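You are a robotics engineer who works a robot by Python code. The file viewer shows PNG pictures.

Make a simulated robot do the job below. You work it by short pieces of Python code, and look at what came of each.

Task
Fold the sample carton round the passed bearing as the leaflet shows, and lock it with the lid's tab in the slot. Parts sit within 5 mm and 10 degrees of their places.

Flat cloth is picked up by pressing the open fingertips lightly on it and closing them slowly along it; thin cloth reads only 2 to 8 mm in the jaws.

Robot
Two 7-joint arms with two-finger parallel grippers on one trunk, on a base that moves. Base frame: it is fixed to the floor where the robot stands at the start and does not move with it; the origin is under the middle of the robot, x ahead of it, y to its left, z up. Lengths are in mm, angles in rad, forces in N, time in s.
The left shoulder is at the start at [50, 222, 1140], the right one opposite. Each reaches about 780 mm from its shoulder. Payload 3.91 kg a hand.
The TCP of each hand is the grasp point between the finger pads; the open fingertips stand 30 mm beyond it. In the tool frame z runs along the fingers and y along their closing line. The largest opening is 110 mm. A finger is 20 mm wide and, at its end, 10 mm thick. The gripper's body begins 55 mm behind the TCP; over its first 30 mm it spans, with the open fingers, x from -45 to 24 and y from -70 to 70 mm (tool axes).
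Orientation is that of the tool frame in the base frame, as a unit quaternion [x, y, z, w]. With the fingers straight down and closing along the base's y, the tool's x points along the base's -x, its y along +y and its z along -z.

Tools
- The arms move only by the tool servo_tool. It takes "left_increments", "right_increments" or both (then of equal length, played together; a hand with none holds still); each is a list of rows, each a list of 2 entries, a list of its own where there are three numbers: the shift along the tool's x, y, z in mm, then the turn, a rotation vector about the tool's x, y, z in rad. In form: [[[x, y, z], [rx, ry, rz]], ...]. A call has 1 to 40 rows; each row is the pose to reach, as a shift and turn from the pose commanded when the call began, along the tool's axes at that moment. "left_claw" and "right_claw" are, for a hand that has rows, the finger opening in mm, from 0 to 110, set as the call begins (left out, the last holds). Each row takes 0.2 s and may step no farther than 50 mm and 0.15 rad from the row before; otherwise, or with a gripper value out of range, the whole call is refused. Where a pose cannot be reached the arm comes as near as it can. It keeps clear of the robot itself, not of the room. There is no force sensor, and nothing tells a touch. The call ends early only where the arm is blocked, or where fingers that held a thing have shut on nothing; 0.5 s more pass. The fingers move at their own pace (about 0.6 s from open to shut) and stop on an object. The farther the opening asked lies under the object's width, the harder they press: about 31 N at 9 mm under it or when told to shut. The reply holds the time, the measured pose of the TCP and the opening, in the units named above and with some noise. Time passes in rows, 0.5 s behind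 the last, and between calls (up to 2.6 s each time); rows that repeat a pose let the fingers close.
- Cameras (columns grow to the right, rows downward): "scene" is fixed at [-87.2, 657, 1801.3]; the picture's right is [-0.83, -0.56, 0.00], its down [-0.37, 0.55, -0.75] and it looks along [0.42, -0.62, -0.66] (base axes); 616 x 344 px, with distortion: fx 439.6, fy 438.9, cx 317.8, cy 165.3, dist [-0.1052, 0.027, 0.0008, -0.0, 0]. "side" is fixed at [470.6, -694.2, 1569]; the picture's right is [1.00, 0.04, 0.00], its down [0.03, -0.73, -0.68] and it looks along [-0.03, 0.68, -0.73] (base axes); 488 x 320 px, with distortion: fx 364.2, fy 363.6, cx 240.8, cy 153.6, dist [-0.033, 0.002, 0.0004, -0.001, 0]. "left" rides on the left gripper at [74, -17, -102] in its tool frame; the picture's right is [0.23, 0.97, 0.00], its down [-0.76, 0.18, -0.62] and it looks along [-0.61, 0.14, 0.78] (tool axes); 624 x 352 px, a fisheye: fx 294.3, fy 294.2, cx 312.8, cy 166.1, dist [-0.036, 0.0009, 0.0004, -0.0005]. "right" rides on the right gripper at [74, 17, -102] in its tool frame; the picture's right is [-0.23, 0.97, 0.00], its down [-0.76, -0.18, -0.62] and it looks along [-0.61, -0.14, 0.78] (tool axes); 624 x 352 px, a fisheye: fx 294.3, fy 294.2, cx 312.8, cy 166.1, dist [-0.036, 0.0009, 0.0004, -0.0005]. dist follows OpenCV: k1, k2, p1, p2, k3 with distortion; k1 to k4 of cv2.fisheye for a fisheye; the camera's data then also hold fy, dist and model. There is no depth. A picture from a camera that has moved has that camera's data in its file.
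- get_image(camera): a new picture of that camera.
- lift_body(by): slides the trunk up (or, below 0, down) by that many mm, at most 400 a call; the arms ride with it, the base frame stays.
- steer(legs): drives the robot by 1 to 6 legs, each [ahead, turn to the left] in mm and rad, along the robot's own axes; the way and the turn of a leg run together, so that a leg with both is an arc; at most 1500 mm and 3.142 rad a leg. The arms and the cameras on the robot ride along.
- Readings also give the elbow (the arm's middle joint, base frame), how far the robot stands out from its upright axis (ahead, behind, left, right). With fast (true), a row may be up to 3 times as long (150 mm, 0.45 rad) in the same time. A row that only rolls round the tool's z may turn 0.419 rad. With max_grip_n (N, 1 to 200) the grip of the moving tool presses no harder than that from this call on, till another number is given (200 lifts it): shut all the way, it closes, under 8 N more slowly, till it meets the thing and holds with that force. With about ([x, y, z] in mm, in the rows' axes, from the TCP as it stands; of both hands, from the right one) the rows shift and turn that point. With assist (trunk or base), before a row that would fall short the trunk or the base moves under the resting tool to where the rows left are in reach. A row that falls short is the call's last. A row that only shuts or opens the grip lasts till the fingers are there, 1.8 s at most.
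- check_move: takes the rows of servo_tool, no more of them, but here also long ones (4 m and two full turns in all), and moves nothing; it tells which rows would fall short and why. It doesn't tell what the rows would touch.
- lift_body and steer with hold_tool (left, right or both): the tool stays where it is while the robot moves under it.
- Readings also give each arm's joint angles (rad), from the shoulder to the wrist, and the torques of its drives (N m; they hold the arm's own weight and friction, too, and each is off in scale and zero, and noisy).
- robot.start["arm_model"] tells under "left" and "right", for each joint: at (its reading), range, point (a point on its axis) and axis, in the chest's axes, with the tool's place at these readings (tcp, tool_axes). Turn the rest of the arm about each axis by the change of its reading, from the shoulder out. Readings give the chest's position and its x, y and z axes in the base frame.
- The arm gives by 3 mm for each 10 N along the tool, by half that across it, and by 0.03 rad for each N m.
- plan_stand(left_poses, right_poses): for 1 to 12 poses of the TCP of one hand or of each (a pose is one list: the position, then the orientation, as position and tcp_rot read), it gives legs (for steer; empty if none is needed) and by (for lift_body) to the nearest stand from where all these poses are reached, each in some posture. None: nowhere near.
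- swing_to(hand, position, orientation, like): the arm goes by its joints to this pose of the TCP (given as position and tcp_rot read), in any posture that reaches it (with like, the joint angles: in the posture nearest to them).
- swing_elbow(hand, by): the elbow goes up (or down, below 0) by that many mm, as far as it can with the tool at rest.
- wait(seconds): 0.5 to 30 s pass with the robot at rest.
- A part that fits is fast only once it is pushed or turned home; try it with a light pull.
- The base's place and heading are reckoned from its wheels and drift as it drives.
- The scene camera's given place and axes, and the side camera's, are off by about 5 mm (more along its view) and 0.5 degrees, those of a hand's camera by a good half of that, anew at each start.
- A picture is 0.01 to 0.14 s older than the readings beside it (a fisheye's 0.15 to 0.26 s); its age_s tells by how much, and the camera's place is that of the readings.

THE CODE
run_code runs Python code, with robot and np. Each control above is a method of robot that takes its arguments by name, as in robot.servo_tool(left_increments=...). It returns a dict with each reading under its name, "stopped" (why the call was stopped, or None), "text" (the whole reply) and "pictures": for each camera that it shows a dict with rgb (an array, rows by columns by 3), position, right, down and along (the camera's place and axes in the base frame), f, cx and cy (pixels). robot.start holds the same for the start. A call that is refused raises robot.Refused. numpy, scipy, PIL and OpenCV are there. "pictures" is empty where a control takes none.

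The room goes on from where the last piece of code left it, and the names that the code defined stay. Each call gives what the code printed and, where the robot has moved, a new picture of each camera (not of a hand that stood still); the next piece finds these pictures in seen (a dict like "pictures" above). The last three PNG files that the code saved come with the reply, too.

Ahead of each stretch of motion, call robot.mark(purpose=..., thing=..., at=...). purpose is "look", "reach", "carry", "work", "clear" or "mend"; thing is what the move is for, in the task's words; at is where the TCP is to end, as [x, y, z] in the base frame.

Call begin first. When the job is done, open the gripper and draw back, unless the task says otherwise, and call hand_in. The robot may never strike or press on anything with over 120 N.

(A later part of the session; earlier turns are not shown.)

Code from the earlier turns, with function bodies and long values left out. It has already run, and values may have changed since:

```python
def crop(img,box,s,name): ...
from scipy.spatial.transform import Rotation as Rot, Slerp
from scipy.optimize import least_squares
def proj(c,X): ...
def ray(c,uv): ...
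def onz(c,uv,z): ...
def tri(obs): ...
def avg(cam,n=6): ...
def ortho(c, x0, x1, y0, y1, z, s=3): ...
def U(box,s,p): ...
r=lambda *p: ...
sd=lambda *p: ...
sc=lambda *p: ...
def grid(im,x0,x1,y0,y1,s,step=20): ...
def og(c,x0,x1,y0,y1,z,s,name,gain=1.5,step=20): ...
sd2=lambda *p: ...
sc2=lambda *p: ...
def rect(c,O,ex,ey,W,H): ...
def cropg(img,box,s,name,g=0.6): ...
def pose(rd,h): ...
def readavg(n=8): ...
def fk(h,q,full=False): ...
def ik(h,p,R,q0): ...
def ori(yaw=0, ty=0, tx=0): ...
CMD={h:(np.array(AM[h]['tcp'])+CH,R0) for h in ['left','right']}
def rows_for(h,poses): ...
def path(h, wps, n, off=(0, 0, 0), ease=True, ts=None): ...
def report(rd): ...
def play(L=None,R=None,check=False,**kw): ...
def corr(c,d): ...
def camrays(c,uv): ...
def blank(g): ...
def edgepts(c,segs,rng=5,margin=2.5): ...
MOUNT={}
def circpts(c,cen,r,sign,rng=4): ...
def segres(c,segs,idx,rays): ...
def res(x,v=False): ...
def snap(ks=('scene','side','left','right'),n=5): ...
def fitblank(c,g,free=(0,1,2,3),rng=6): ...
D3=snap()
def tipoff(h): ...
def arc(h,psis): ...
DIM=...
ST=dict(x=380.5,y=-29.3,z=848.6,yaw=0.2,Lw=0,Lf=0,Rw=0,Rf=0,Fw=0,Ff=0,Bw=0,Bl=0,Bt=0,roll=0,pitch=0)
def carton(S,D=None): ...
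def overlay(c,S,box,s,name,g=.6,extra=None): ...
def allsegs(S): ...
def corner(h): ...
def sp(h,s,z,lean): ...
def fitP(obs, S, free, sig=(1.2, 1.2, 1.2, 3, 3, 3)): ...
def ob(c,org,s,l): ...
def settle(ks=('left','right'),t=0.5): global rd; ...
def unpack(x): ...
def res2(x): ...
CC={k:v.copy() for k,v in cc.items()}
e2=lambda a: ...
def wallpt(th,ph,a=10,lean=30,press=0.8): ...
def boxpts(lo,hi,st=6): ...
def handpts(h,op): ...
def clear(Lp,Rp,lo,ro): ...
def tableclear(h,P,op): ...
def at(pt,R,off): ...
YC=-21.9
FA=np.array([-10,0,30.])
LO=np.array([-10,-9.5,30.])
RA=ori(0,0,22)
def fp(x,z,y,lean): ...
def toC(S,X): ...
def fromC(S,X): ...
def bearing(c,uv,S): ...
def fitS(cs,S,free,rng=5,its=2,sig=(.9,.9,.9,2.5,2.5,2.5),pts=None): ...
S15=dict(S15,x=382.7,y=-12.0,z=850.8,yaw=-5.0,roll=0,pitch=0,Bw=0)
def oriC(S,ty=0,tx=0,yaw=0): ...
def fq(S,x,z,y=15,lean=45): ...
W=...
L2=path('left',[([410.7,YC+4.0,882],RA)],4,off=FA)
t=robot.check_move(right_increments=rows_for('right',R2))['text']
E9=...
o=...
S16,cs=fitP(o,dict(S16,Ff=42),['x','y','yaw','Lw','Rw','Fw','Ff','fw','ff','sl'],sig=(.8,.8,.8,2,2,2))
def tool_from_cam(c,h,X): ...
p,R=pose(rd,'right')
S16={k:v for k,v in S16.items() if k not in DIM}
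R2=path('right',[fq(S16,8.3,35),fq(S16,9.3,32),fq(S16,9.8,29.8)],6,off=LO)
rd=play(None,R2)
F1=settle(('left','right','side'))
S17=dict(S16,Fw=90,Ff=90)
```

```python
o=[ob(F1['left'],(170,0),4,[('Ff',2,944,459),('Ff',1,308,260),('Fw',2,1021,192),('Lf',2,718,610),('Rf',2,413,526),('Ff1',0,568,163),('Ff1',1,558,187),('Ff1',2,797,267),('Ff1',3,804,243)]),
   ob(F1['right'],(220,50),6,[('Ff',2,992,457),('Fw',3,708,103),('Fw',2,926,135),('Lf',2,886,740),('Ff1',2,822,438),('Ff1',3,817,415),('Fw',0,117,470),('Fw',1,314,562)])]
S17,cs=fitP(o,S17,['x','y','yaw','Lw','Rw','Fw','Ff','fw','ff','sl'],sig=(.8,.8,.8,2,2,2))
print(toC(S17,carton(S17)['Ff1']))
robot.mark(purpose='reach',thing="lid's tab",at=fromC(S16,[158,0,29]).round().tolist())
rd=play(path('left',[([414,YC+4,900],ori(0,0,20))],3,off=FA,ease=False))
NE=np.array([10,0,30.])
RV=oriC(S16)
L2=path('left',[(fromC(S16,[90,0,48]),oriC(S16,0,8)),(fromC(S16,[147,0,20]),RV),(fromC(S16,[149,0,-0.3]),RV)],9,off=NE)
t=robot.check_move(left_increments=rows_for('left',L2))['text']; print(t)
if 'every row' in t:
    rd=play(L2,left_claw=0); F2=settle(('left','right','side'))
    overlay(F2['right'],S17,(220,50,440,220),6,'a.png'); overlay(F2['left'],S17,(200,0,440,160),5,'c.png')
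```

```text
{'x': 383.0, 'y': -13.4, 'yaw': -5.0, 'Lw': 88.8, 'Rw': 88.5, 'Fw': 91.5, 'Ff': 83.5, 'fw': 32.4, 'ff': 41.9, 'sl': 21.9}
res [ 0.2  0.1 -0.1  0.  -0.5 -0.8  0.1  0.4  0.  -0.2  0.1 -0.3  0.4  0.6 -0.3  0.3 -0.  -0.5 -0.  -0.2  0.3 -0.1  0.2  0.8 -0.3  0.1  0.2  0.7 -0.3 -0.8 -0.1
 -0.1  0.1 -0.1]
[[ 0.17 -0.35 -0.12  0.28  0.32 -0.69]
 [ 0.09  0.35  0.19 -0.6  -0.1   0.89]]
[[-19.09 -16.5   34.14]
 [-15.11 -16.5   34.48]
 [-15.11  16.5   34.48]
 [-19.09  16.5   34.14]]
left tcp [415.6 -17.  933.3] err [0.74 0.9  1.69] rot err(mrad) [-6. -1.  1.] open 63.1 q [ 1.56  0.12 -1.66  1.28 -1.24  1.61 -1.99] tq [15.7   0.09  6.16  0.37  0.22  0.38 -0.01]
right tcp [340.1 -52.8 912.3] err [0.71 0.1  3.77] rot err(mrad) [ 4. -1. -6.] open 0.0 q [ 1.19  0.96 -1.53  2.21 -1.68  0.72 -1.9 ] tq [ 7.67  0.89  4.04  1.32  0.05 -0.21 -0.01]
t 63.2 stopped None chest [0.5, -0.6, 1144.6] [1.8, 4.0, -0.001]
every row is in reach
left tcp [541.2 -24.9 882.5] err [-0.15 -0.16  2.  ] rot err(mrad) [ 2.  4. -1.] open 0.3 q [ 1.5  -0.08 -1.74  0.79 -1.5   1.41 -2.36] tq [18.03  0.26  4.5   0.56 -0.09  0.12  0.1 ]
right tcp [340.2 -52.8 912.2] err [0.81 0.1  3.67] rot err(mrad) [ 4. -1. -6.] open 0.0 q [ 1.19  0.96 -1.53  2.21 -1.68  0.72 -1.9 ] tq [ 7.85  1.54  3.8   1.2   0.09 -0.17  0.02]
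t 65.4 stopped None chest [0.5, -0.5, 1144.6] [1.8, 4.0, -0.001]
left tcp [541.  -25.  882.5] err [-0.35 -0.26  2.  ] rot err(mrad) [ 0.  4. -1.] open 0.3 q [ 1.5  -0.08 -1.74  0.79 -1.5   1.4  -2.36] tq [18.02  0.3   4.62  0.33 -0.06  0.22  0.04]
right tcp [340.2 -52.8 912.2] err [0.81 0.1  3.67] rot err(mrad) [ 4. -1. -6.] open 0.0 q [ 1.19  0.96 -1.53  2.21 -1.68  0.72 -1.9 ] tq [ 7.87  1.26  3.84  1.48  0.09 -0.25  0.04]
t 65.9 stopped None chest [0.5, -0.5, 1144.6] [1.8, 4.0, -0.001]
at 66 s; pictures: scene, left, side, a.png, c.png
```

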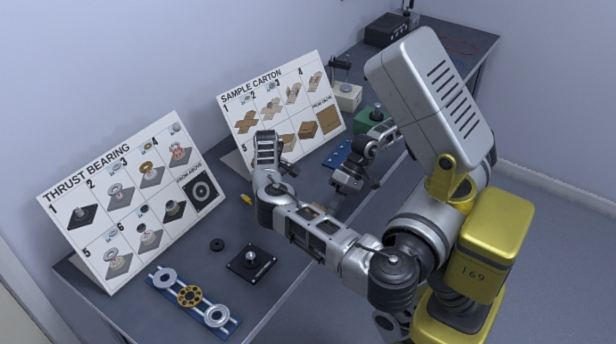

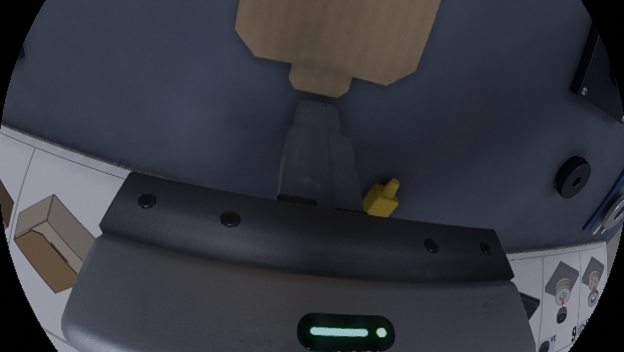

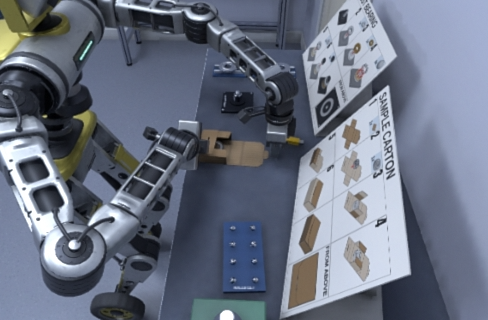

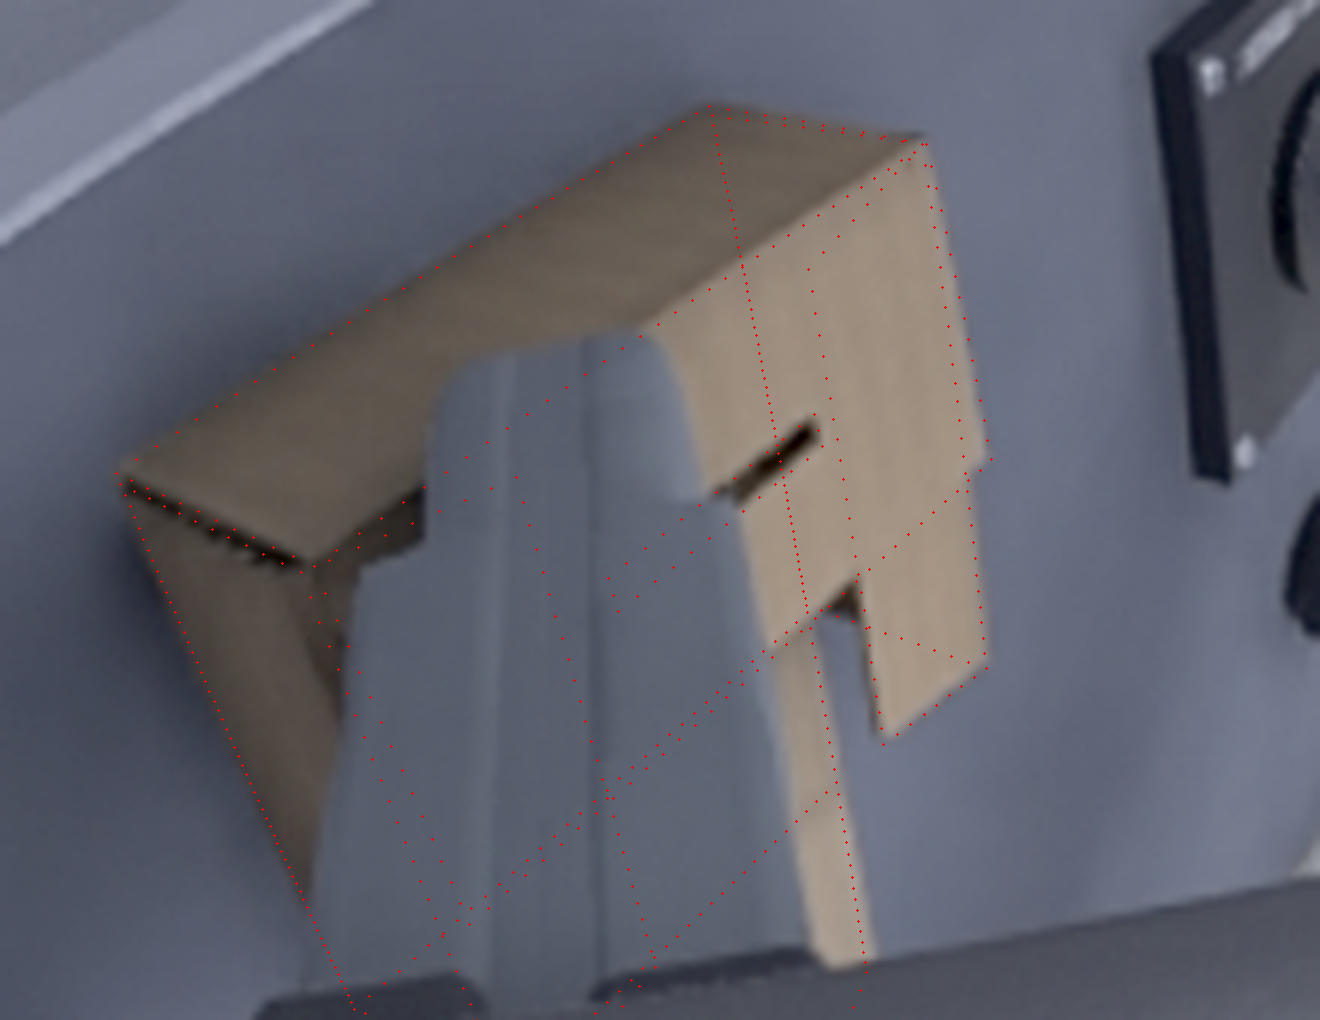

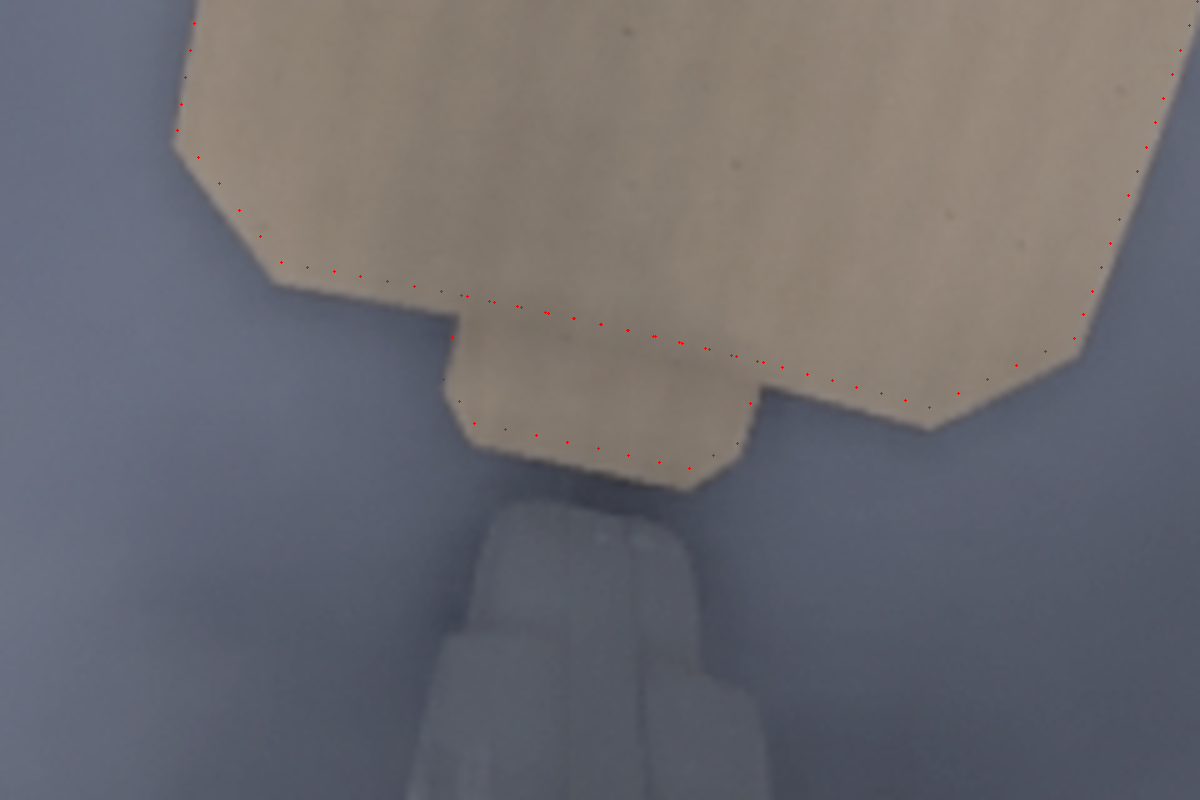

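```python
o=[ob(F2['left'],(200,0),5,[('Bl',1,173,147),('Bl',2,272,284),('Bl',3,932,431),('Bl',4,1080,355),('Bt',0,459,316),('Bt',5,761,386),('Bt',2,470,445),('Bt',3,692,492)])]
S18,cs=fitP(o,S17,['x','y','z','yaw'],sig=(.01,.01,.01,2,2,2))
S18,cs=fitS([F2['left']],S18,['x','y','z','yaw'],sig=(.01,.01,.01,2,2,2),pts=o)
print('tip',toC(S18,tool_from_cam(cs[0],'left',NE)))
c=corr(D3['left']['raw'],CC['left']); Sx,cs=fitS([c],dict(ST,z=850.8),['x','y','z','yaw'],sig=(.01,.01,.01,2,2,2)); print('tip when touching',toC(Sx,tool_from_cam(cs[0],'left',NE)))
```

```text
{'x': 384.3, 'y': -13.3, 'z': 853.7, 'yaw': -5.0}
res [-0.8  0.3  0.6 -0.2  0.  -0.4 -0.1  0.8 -0.2  0.   0.6 -0.3  0.3  0.  -0.6 -0.1]
[[ 0.   -0.    0.    0.15 -0.01 -0.01]]
{'x': 384.5, 'y': -13.3, 'z': 852.5, 'yaw': -5.0} [135] med px 0.12
[[-0.    0.    0.    0.87 -0.01 -0.01]]
tip [[148.79   2.36  -1.11]]
{'x': 380.9, 'y': -29.6, 'z': 850.6, 'yaw': 0.2} [209] med px 0.1
[[ 0.    0.   -0.    0.62 -0.32 -0.26]]
tip when touching [[ -9.61 110.51  -1.14]]
at 66 s; pictures: none, as the robot has not moved
```

```python
RV=oriC(S18)
print(toC(S18,CMD['left'][0]+CMD['left'][1].apply(NE)))
robot.mark(purpose='work',thing="lid's tab",at=fromC(S18,[132,0,31]).round().tolist())
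rd=play(path('left',[(fromC(S18,[141.3,0.3,-1.8]),RV)],4,off=NE)); F3=settle(('left','right'))
S19,cs=fitS([F3['left']],S18,['x','y','z','yaw'],sig=(.01,.01,.01,2,2,2))
print('tip',toC(S19,tool_from_cam(cs[0],'left',NE)))
overlay(cs[0],S19,(200,0,440,160),5,'c.png'); print(np.abs(F3['right']['rgb'][60:200,230:390].astype(int)-F2['right']['rgb'][60:200,230:390]).mean())
```

```text
[147.21   2.19  -2.  ]
left tcp [536.7 -27.  881.8] err [ 1.41 -0.83  1.1 ] rot err(mrad) [0. 4. 5.] open 0.3 q [ 1.5  -0.07 -1.75  0.83 -1.51  1.4  -2.33] tq [18.14 -0.34  4.78  0.55  0.    0.26  0.08]
right tcp [340.2 -52.7 912.2] err [0.81 0.2  3.67] rot err(mrad) [ 4. -1. -6.] open 0.0 q [ 1.19  0.96 -1.53  2.21 -1.68  0.72 -1.9 ] tq [ 7.63  1.15  3.72  1.42  0.05 -0.21  0.  ]
t 66.9 stopped None chest [0.5, -0.5, 1144.6] [1.8, 4.0, -0.001]
left tcp [536.7 -27.3 882. ] err [ 1.41 -1.13  1.3 ] rot err(mrad) [0. 4. 5.] open 0.3 q [ 1.5  -0.07 -1.75  0.83 -1.51  1.4  -2.33] tq [17.5  -0.63  4.77  0.24  0.    0.27  0.03]
right tcp [340.2 -52.7 912.2] err [0.81 0.2  3.67] rot err(mrad) [ 4. -1. -6.] open 0.0 q [ 1.19  0.96 -1.53  2.21 -1.68  0.72 -1.9 ] tq [ 7.75  1.38  3.85  1.35  0.08 -0.19  0.01]
t 67.4 stopped None chest [0.5, -0.5, 1144.6] [1.8, 4.0, -0.001]
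{'x': 383.1, 'y': -13.4, 'z': 852.5, 'yaw': -5.0} [144] med px 0.11
[[-0.    0.    0.    0.4  -0.16 -0.13]]
tip [[143.56   0.37  -0.36]]
3.4713541666666665
at 67 s; pictures: scene, left, side, c.png
```

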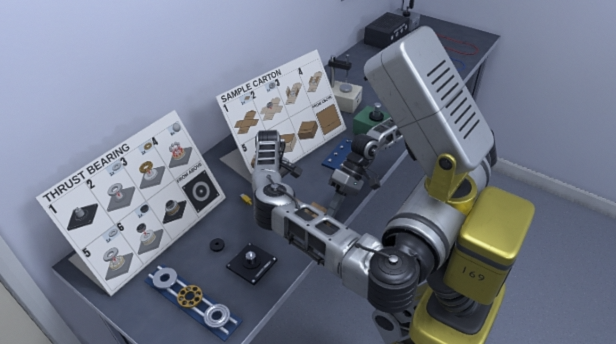

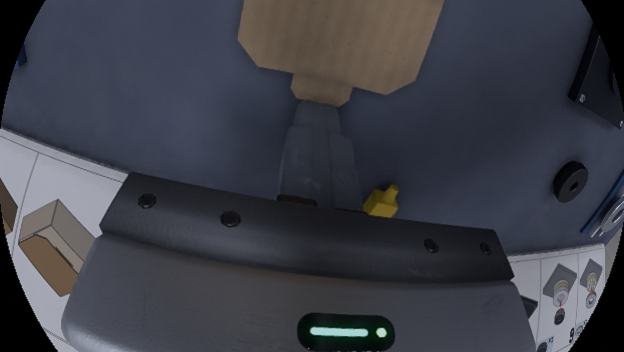

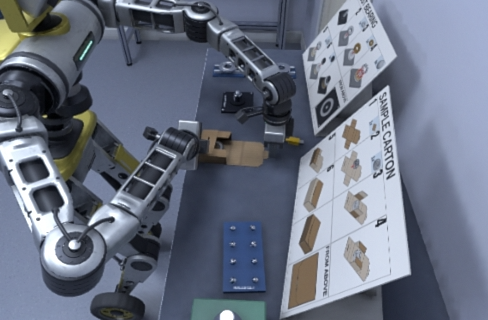

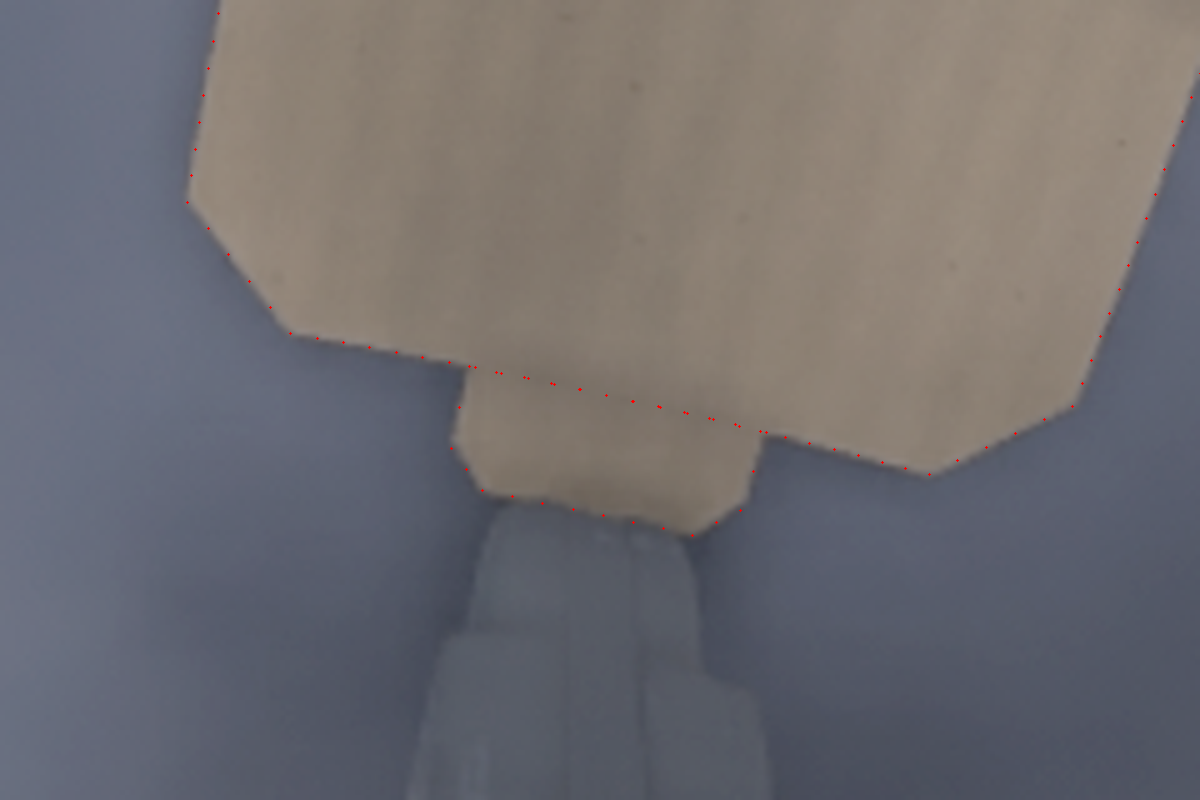

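```python
rd=play(path('left',[(fromC(S18,[146,0.3,-1.8]),RV),(fromC(S18,[146,0.3,-4]),RV),(fromC(S18,[141,0.3,-3.8]),RV)],7,off=NE)); F4=settle(('left','right'))
S19,cs=fitS([F4['left']],S18,['x','y','z','yaw'],sig=(.01,.01,.01,2,2,2))
print('tip',toC(S19,tool_from_cam(cs[0],'left',NE)))
overlay(cs[0],S19,(200,0,440,160),5,'c.png')
```

```text
left tcp [536.  -24.7 880.4] err [1.01 1.45 1.7 ] rot err(mrad) [0. 0. 3.] open 0.3 q [ 1.5  -0.06 -1.75  0.84 -1.51  1.4  -2.33] tq [16.34 -0.17  4.03  0.93  0.12  0.31  0.09]
right tcp [340.2 -52.7 912.2] err [0.81 0.2  3.67] rot err(mrad) [ 4. -1. -6.] open 0.0 q [ 1.19  0.96 -1.53  2.21 -1.68  0.72 -1.9 ] tq [ 7.68  1.39  3.91  1.46  0.11 -0.17 -0.02]
t 68.9 stopped None chest [0.5, -0.5, 1144.6] [1.8, 4.0, -0.001]
left tcp [536.  -24.7 880.4] err [1.01 1.45 1.7 ] rot err(mrad) [0. 2. 3.] open 0.3 q [ 1.5  -0.06 -1.75  0.84 -1.51  1.4  -2.33] tq [15.65 -0.97  4.24  0.58  0.24  0.43  0.02]
right tcp [340.2 -52.7 912.2] err [0.81 0.2  3.67] rot err(mrad) [ 4. -1. -6.] open 0.0 q [ 1.19  0.96 -1.53  2.21 -1.68  0.72 -1.9 ] tq [ 7.69  1.41  3.64  1.44  0.09 -0.17  0.04]
t 69.4 stopped None chest [0.5, -0.5, 1144.6] [1.8, 4.0, -0.001]
{'x': 383.4, 'y': -13.2, 'z': 851.1, 'yaw': -5.0} [143] med px 0.1
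[[-0.    0.    0.    0.37 -0.15 -0.12]]
tip [[143.67   1.09  -2.74]]
at 69 s; pictures: scene, side, c.png
```

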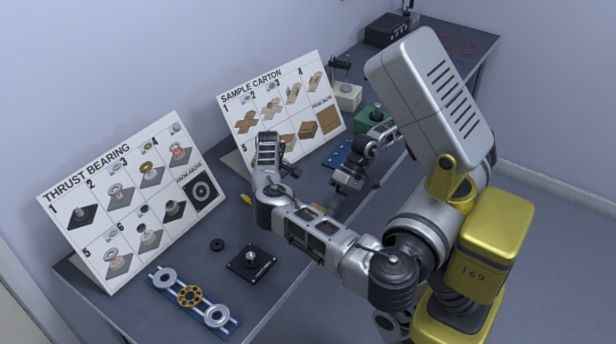

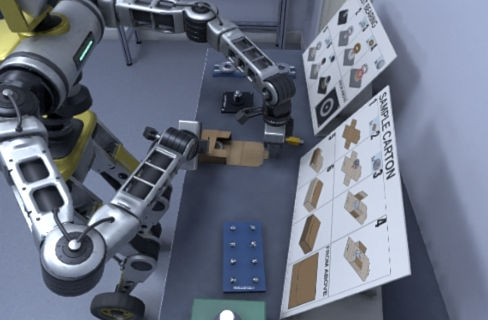

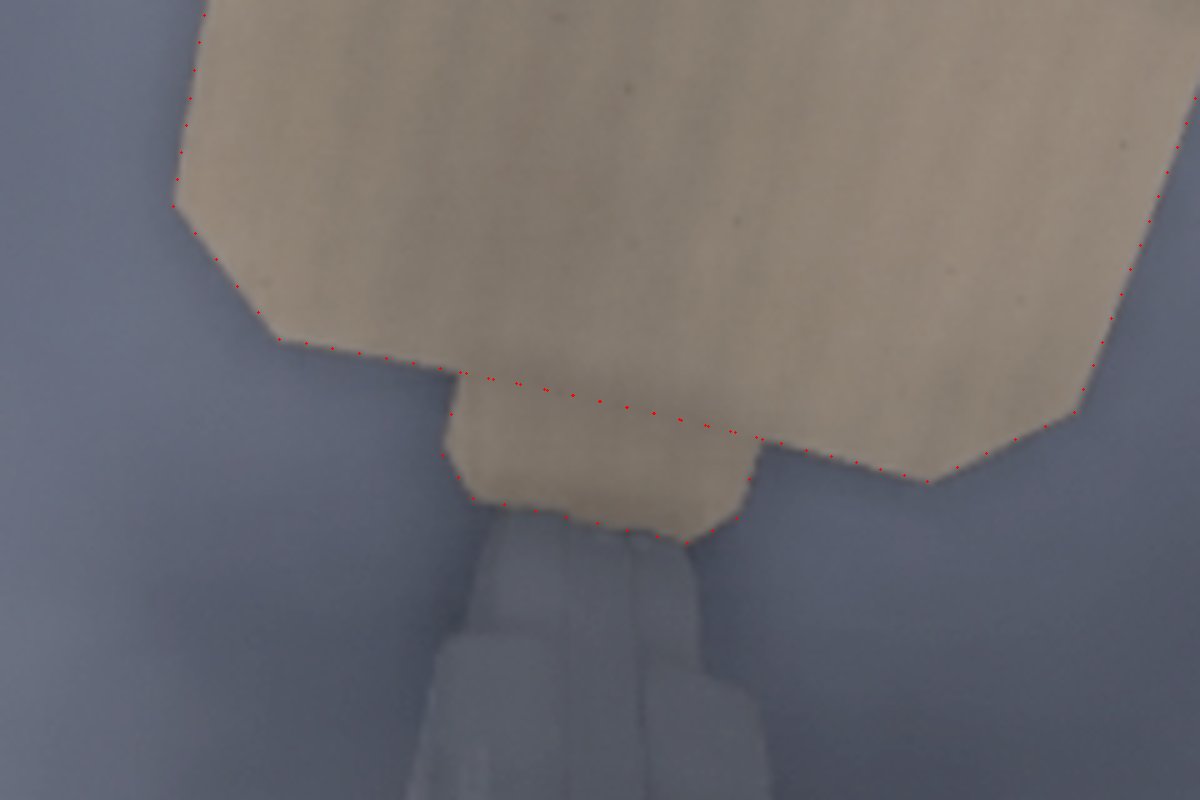

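```python
def bp(x,z,y=0.3,R=None): return (fromC(S18,[x,y,z]),R or RV)
rd=play(path('left',[bp(139.8,-3),bp(139.3,-.3),bp(138.2,2.6),bp(136.6,5.2),bp(134.7,7.2),bp(131.5,8.2)],8,off=NE)); F5=settle(('left','right','side'))
S20,cs=fitS([F5['left']],dict(S19,Bt=70),['x','y','z','yaw'],sig=(.01,.01,.01,2,2,2))
print('tip',toC(S20,tool_from_cam(cs[0],'left',NE)))
overlay(cs[0],S20,(200,0,440,160),5,'c.png'); overlay(F5['side'],dict(S19,Bt=70),(185,110,305,190),8,'b.png')
```

```text
left tcp [526.2 -25.2 891.2] err [0.67 0.12 0.5 ] rot err(mrad) [ 2. -0. -1.] open 0.3 q [ 1.52 -0.02 -1.74  0.94 -1.51  1.41 -2.27] tq [17.17 -0.64  5.58  0.27  0.29  0.4   0.06]
right tcp [337.5 -51.5 911. ] err [-1.89  1.4   2.47] rot err(mrad) [1. 1. 2.] open 0.0 q [ 1.19  0.95 -1.53  2.21 -1.67  0.73 -1.91] tq [ 8.88  1.96  4.51  0.13 -0.4  -0.43 -0.04]
t 71.5 stopped None chest [0.2, -0.5, 1144.6] [1.7, 4.0, -0.001]
left tcp [526.3 -25.4 891.6] err [ 0.77 -0.08  0.9 ] rot err(mrad) [ 0.  2. -1.] open 0.3 q [ 1.52 -0.02 -1.74  0.94 -1.51  1.41 -2.27] tq [17.31 -0.62  5.28  0.51  0.15  0.3   0.04]
right tcp [337.6 -51.5 911. ] err [-1.79  1.4   2.47] rot err(mrad) [ 1. -0.  3.] open 0.0 q [ 1.19  0.95 -1.53  2.21 -1.67  0.73 -1.91] tq [ 8.55  1.94  4.7   0.01 -0.41 -0.47 -0.05]
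t 72.1 stopped None chest [0.3, -0.5, 1144.6] [1.8, 4.0, -0.001]
{'x': 384.0, 'y': -9.2, 'z': 850.3, 'yaw': -7.9} [20] med px 0.05
[[ 0.  0.  0. -0.  0.  0.]]
tip [[134.3    3.88   9.9 ]]
at 72 s; pictures: scene, left, side, c.png, b.png
```

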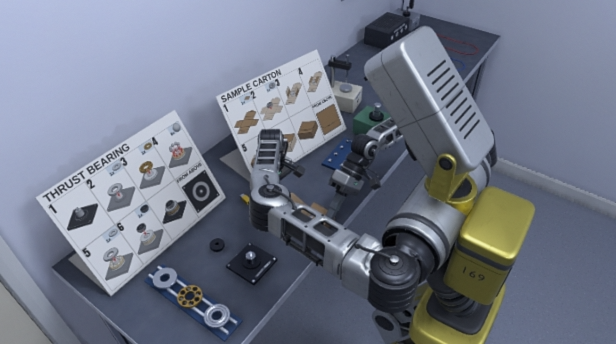

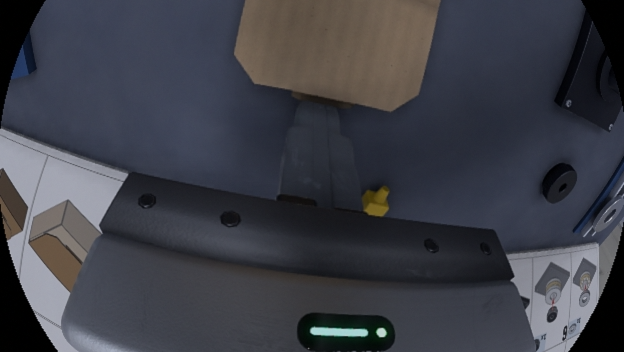

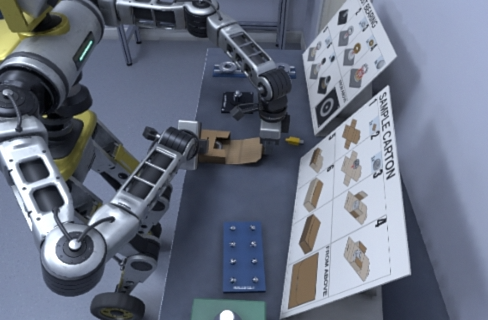

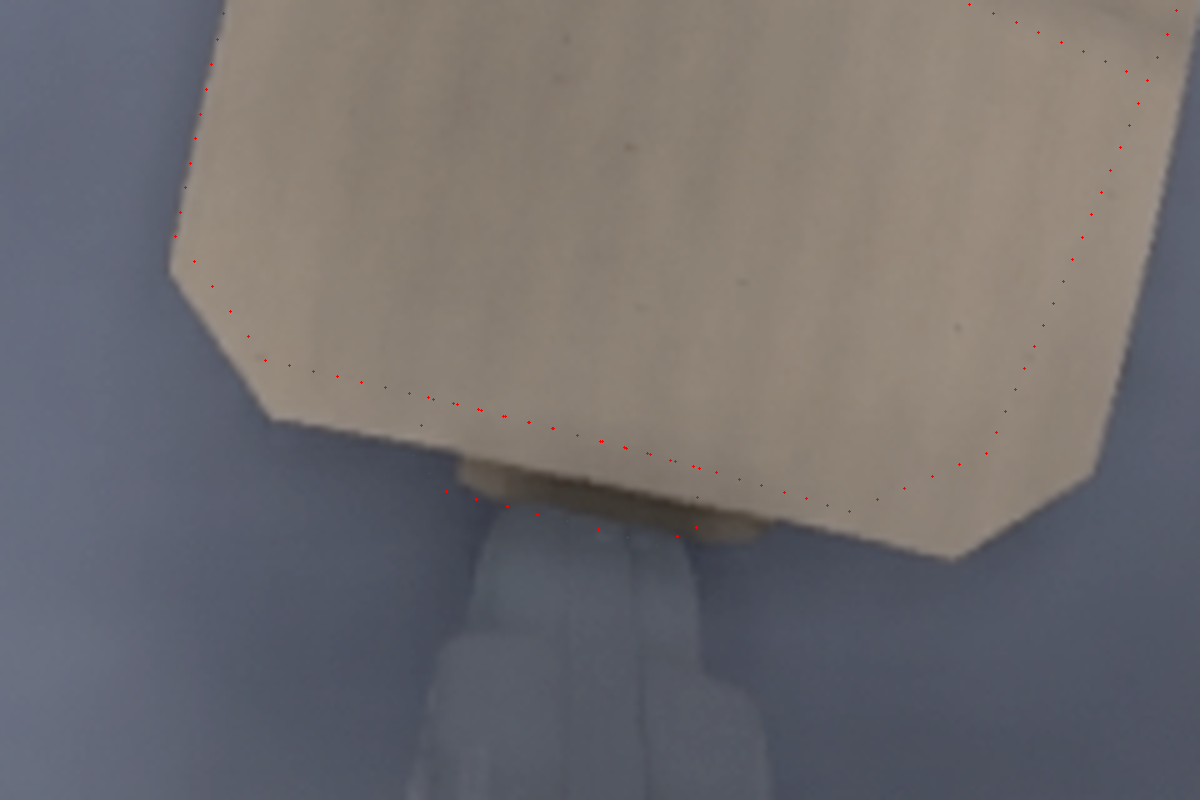

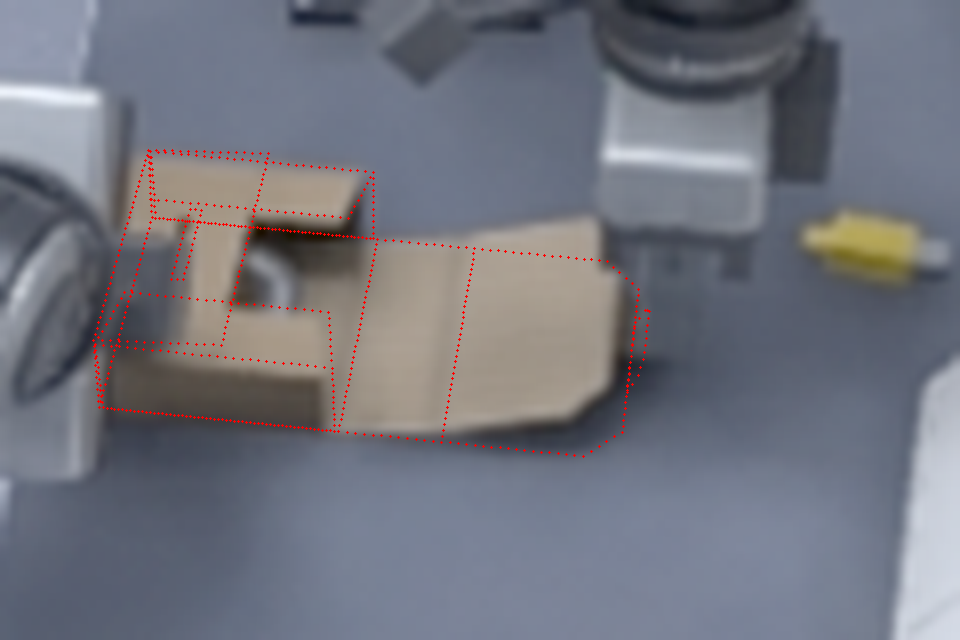

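```python
o=[ob(F5['left'],(200,0),5,[('Bl',1,169,272),('Bl',2,271,420),('Bl',3,954,560),('Bl',4,1095,474),('Bt',0,463,452),('Bt',5,780,520),('Bt',3,712,549),('Bt',4,760,541),('Bt',1,457,478),('Bw',2,1190,50)]),
   ob(F5['side'],(185,110),8,[('Bl',1,570,418),('Bw',1,436,436),('Rw',3,325,428),('Lw',2,366,174)])]
S20,cs=fitP(o,dict(S19,Bt=-60,Bl=17,z=850.8),['x','y','yaw','Bw','Bl','Bt'],sig=(.8,.8,.8,2,2,2))
print('tip',toC(S20,tool_from_cam(cs[0],'left',NE)),toC(S20,carton(S20)['Bt']))
overlay(cs[0],S20,(200,0,440,160),5,'c.png'); overlay(F5['right'],S20,(220,50,440,220),6,'a.png')
```

```text
{'x': 381.1, 'y': -12.0, 'yaw': -4.6, 'Bw': 5.9, 'Bl': 13.0, 'Bt': -66.2}
res [-0.2  0.1  0.4 -0.4  0.4  0.2 -0.1  0.5  0.3  0.   0.6 -0.2 -0.8 -1.  -0.7  0.3 -0.   0.6 -0.2 -0.4  0.  -0.2 -0.2 -0.2  0.3  0.4 -0.1 -0.2]
[[-0.09 -0.18  0.11  0.13 -0.3  -0.1 ]
 [ 0.06 -0.13 -0.    0.83  0.32 -0.12]]
tip [[136.85  -0.75   9.2 ]] [[128.48 -15.1   22.34]
 [134.65 -15.1   15.65]
 [137.36 -11.1   12.71]
 [137.36  11.1   12.71]
 [134.65  15.1   15.65]
 [128.48  15.1   22.34]]
at 72 s; pictures: c.png, a.png
```

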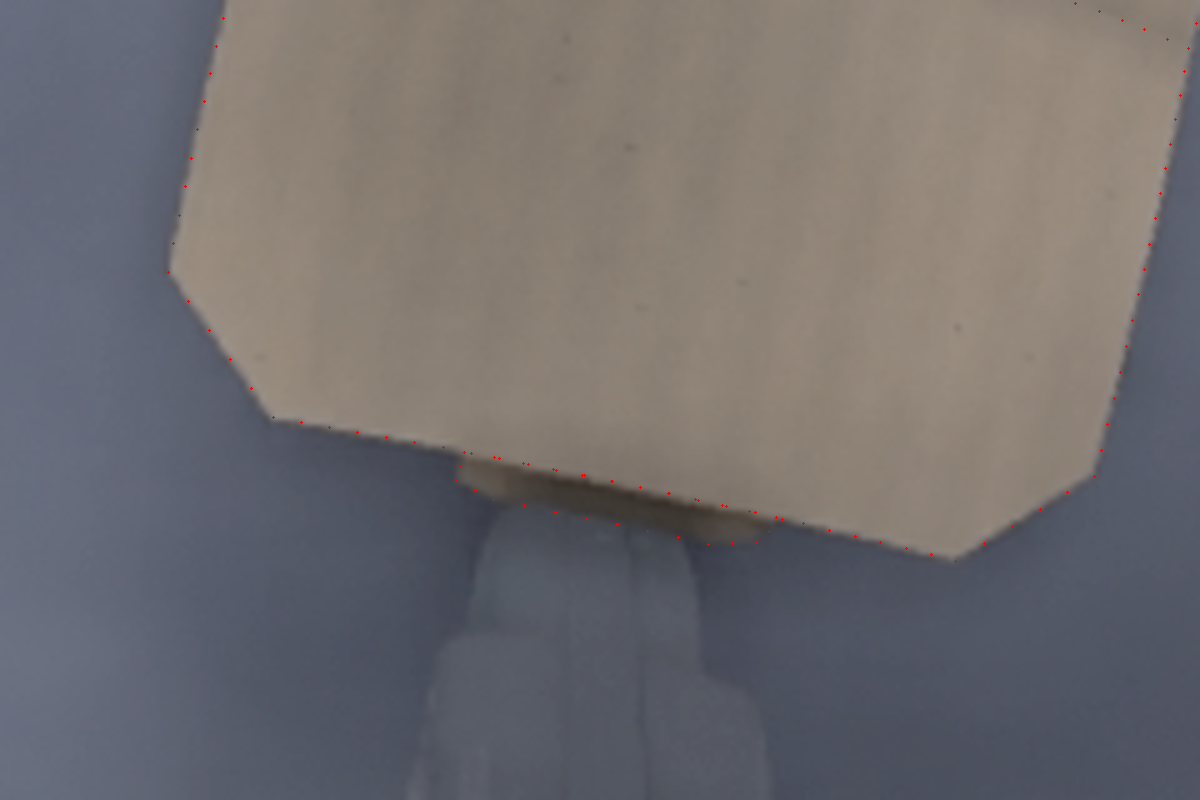

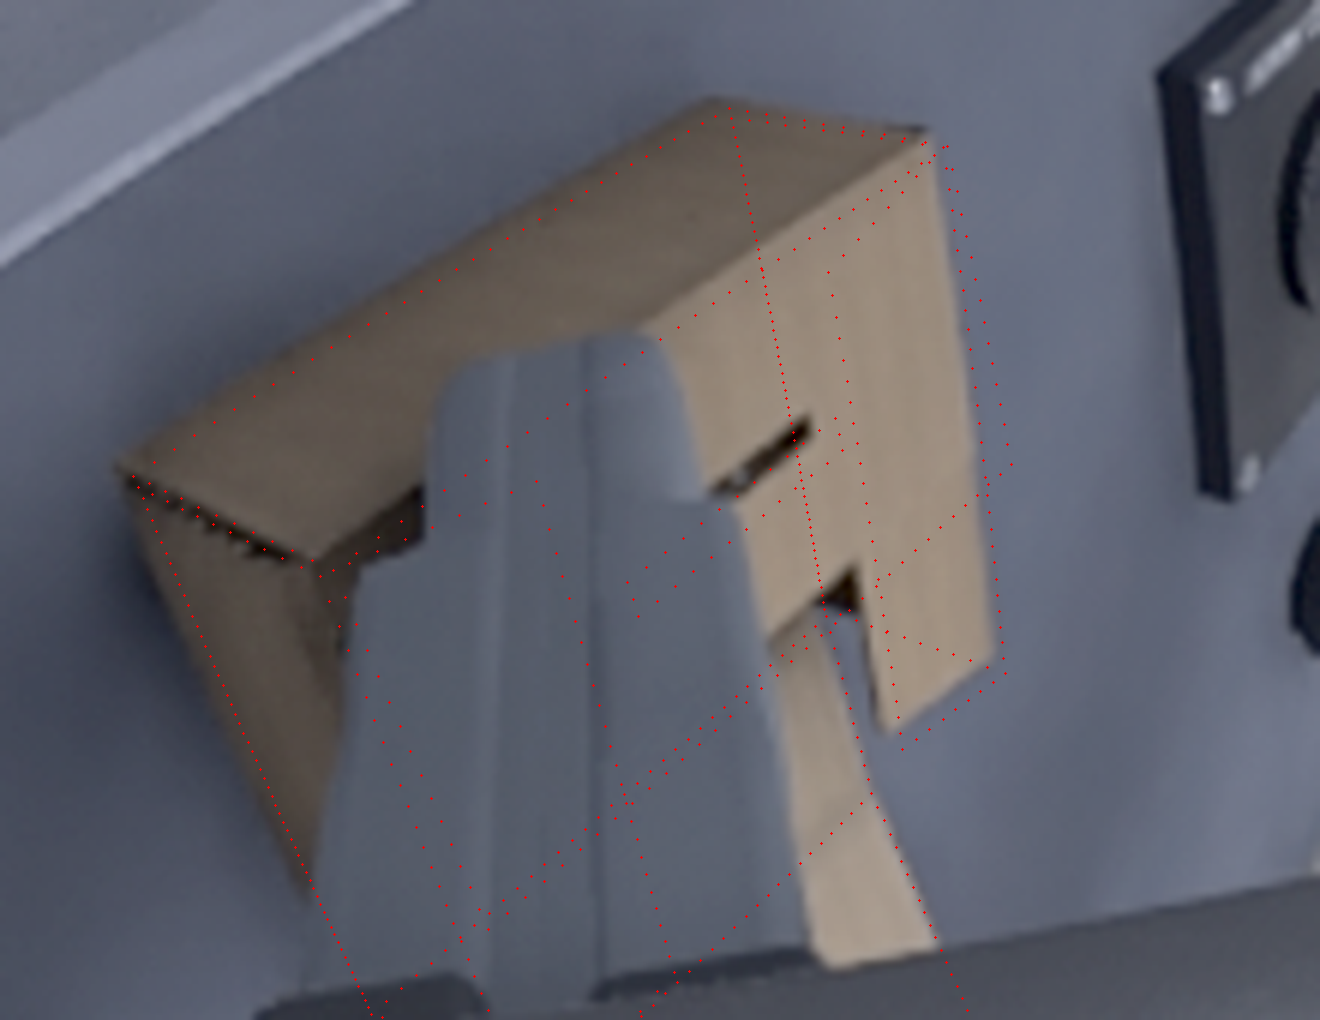

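```python
from scipy.optimize import fsolve
def Mlaw(th,pk):
    p=pk if (abs(pk)>=abs(th) or pk*th<0) else th
    return th-np.sign(p)*0.58*max(abs(p)-12,0),p
def simarm(pts,ks,q,pk,Ls=(34,58,13.1)):
    q=np.array(q,float); pk=list(pk); F=np.array([-1.,0]); out=[]
    for P in pts:
        def f(x):
            a=np.cumsum(x[:3]); J=np.vstack([[0,0],np.cumsum([l*e2(t) for l,t in zip(Ls,a)],0)])
            return np.r_[J[3]-P,[ks[i]*Mlaw(x[i],pk[i])[0]-((J[3]-J[i])[0]*x[4]-(J[3]-J[i])[1]*x[3]) for i in range(3)]]
        x=least_squares(f,np.r_[q,F]).x; q=x[:3]; F=x[3:]; pk=[Mlaw(q[i],pk[i])[1] for i in range(3)]
        out.append(np.r_[q,np.degrees(np.arctan2(F[1],-F[0])),np.hypot(*F)])
    return np.array(out)
psi=np.arange(7.4,88,8); rr=np.interp(psi,[7.4,20,40,60,88],[98.4,99,98.5,97.3,95])
for ks in [(1,1,.33),(1,1,1),(2,1,.33)]:
    print(ks); print(np.c_[psi,rr,simarm([r_*e2(p) for r_,p in zip(rr,psi)],ks,[6,13,-66],[6,13,-66])].round(1))
```

```text
(1, 1, 0.33)
[[  7.4  98.4  10.8   5.4 -65.8  -1.7   1.1]
 [ 15.4  98.8  16.4   9.  -64.2  -8.3   1.1]
 [ 23.4  98.9  22.3  12.  -63.4 -15.2   1.2]
 [ 31.4  98.7  22.   24.3 -60.7 -23.7   1.2]
 [ 39.4  98.5  20.9  36.3 -50.3 -31.8   1.1]
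 [ 47.4  98.1  22.3  44.  -37.9 -37.9   1. ]
 [ 55.4  97.6  27.2  47.3 -31.6 -43.3   0.9]
 [ 63.4  97.   32.8  49.8 -27.1 -47.9   0.8]
 [ 71.4  96.4  38.7  52.1 -23.8 -52.    0.7]
 [ 79.4  95.7  44.9  54.2 -21.2 -55.1   0.7]
 [ 87.4  95.   51.2  56.2 -19.1 -57.1   0.6]]
(1, 1, 1)
[[   7.4   98.4   20.    -9.2  -59.4   -4.1    2.7]
 [  15.4   98.8   23.6   -2.4  -61.3  -12.     2.9]
 [  23.4   98.9   21.7   13.   -64.2  -20.7    3.3]
 [  31.4   98.7   37.5    1.5  -68.   -27.4    3.3]
 [  39.4   98.5   46.6   -0.1  -71.6  -34.8    3.3]
 [  47.4   98.1   56.1   -2.1  -75.9  -42.1    3.4]
 [  55.4   97.6   65.7   -4.4  -80.2  -49.5    3.5]
 [  63.4   97.    75.3   -6.8  -84.8  -56.9    3.6]
 [  71.4   96.4   85.    -9.4  -90.2  -64.3    3.7]
 [  79.4   95.7   94.6  -11.8  -96.3  -71.7    3.9]
 [  87.4   95.   103.9  -14.  -102.8  -79.3    4.1]]
(2, 1, 0.33)
[[  7.4  98.4   7.6  10.4 -66.3   0.2   1.2]
 [ 15.4  98.8   8.2  21.2 -62.   -7.4   1.2]
 [ 23.4  98.9   7.7  32.5 -52.3 -15.5   1.1]
 [ 31.4  98.7   8.4  41.  -38.6 -21.4   1. ]
 [ 39.4  98.5  12.   44.8 -24.9 -16.8   0.6]
 [ 47.4  98.1  18.1  46.8 -20.5  -9.3   0.5]
 [ 55.4  97.6  24.5  48.4 -17.4   7.7   0.4]
 [ 63.4  97.   30.9  50.2 -15.2  27.1   0.4]
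 [ 71.4  96.4  37.3  52.1 -13.4  38.2   0.5]
 [ 79.4  95.7  43.8  54.  -12.   42.2   0.6]
 [ 87.4  95.   50.4  55.8 -10.8  41.6   0.8]]
at 72 s; pictures: none, as the robot has not moved
```

```python
S20=dict(S20,x=382,y=-13,yaw=-4.8)
CT=np.array([10,0,27.])
c0=toC(S20,CMD['left'][0]+CMD['left'][1].apply(CT)); H=np.array([c0[0],c0[2]])-98.4*e2(7.4); print(c0,H)
def bq(p,lean=0,y=0,ty=0): return (fromC(S20,[p[0],y,p[1]]),oriC(S20,ty,lean))
W=[bq(H+r_*e2(p),l) for p,r_,l in [(20,98.8,2),(33,98.4,4),(46,97.6,6),(60,96.3,8),(73,94.5,10),(86,92,12)]]
L2=path('left',W,13,off=CT); print([clear(l,CMD['right'],0,0)[0] for l in L2])
t=robot.check_move(left_increments=rows_for('left',L2))['text']; print(t)
robot.mark(purpose='work',thing='back wall and lid of the carton',at=L2[-1][0].round().tolist())
if 'every row' in t:
    rd=play(L2); F6=settle(('left','right','side'))
    S21=dict(S20,Bw=48,Bl=62,Bt=-15)
    overlay(F6['left'],S21,(180,0,460,180),4,'c.png'); overlay(F6['side'],S21,(175,100,295,180),8,'b.png'); overlay(F6['right'],S21,(220,50,520,220),4,'a.png')
```

```text
[134.06  -0.23  12.9 ] [36.48  0.23]
[np.float64(36.5), np.float64(38.7), np.float64(41.8), np.float64(45.6), np.float64(49.5), np.float64(51.8), np.float64(52.2), np.float64(52.7), np.float64(53.9), np.float64(55.4), np.float64(53.8), np.float64(48.1), np.float64(44.2)]
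every row is in reach
left tcp [439.9 -17.3 967.1] err [-0.19  0.58 -0.04] rot err(mrad) [ 1. -1. -1.] open 0.3 q [ 1.65  0.11 -1.66  1.28 -1.29  1.62 -2.06] tq [16.55  0.15  6.5   0.35  0.16  0.33  0.08]
right tcp [338.  -51.5 911. ] err [-1.39  1.4   2.47] rot err(mrad) [ 1. -1.  1.] open 0.0 q [ 1.19  0.95 -1.53  2.21 -1.67  0.73 -1.91] tq [ 8.37  1.87  4.56  0.05 -0.32 -0.37  0.01]
t 75.1 stopped None chest [0.3, -0.5, 1144.9] [1.8, 4.0, -0.001]
left tcp [439.9 -17.4 967.3] err [-0.19  0.48  0.16] rot err(mrad) [ 1. -1. -1.] open 0.3 q [ 1.65  0.11 -1.66  1.28 -1.29  1.62 -2.06] tq [16.53  0.2   6.22 -0.05  0.11  0.3   0.02]
right tcp [338.  -51.4 911. ] err [-1.39  1.5   2.47] rot err(mrad) [ 1. -1.  1.] open 0.0 q [ 1.19  0.95 -1.53  2.21 -1.67  0.73 -1.91] tq [ 8.58  1.91  4.15  0.39 -0.34 -0.39  0.02]
t 75.6 stopped None chest [0.3, -0.5, 1144.9] [1.8, 4.0, -0.001]
at 76 s; pictures: scene, left, side, c.png, b.png, a.png
```

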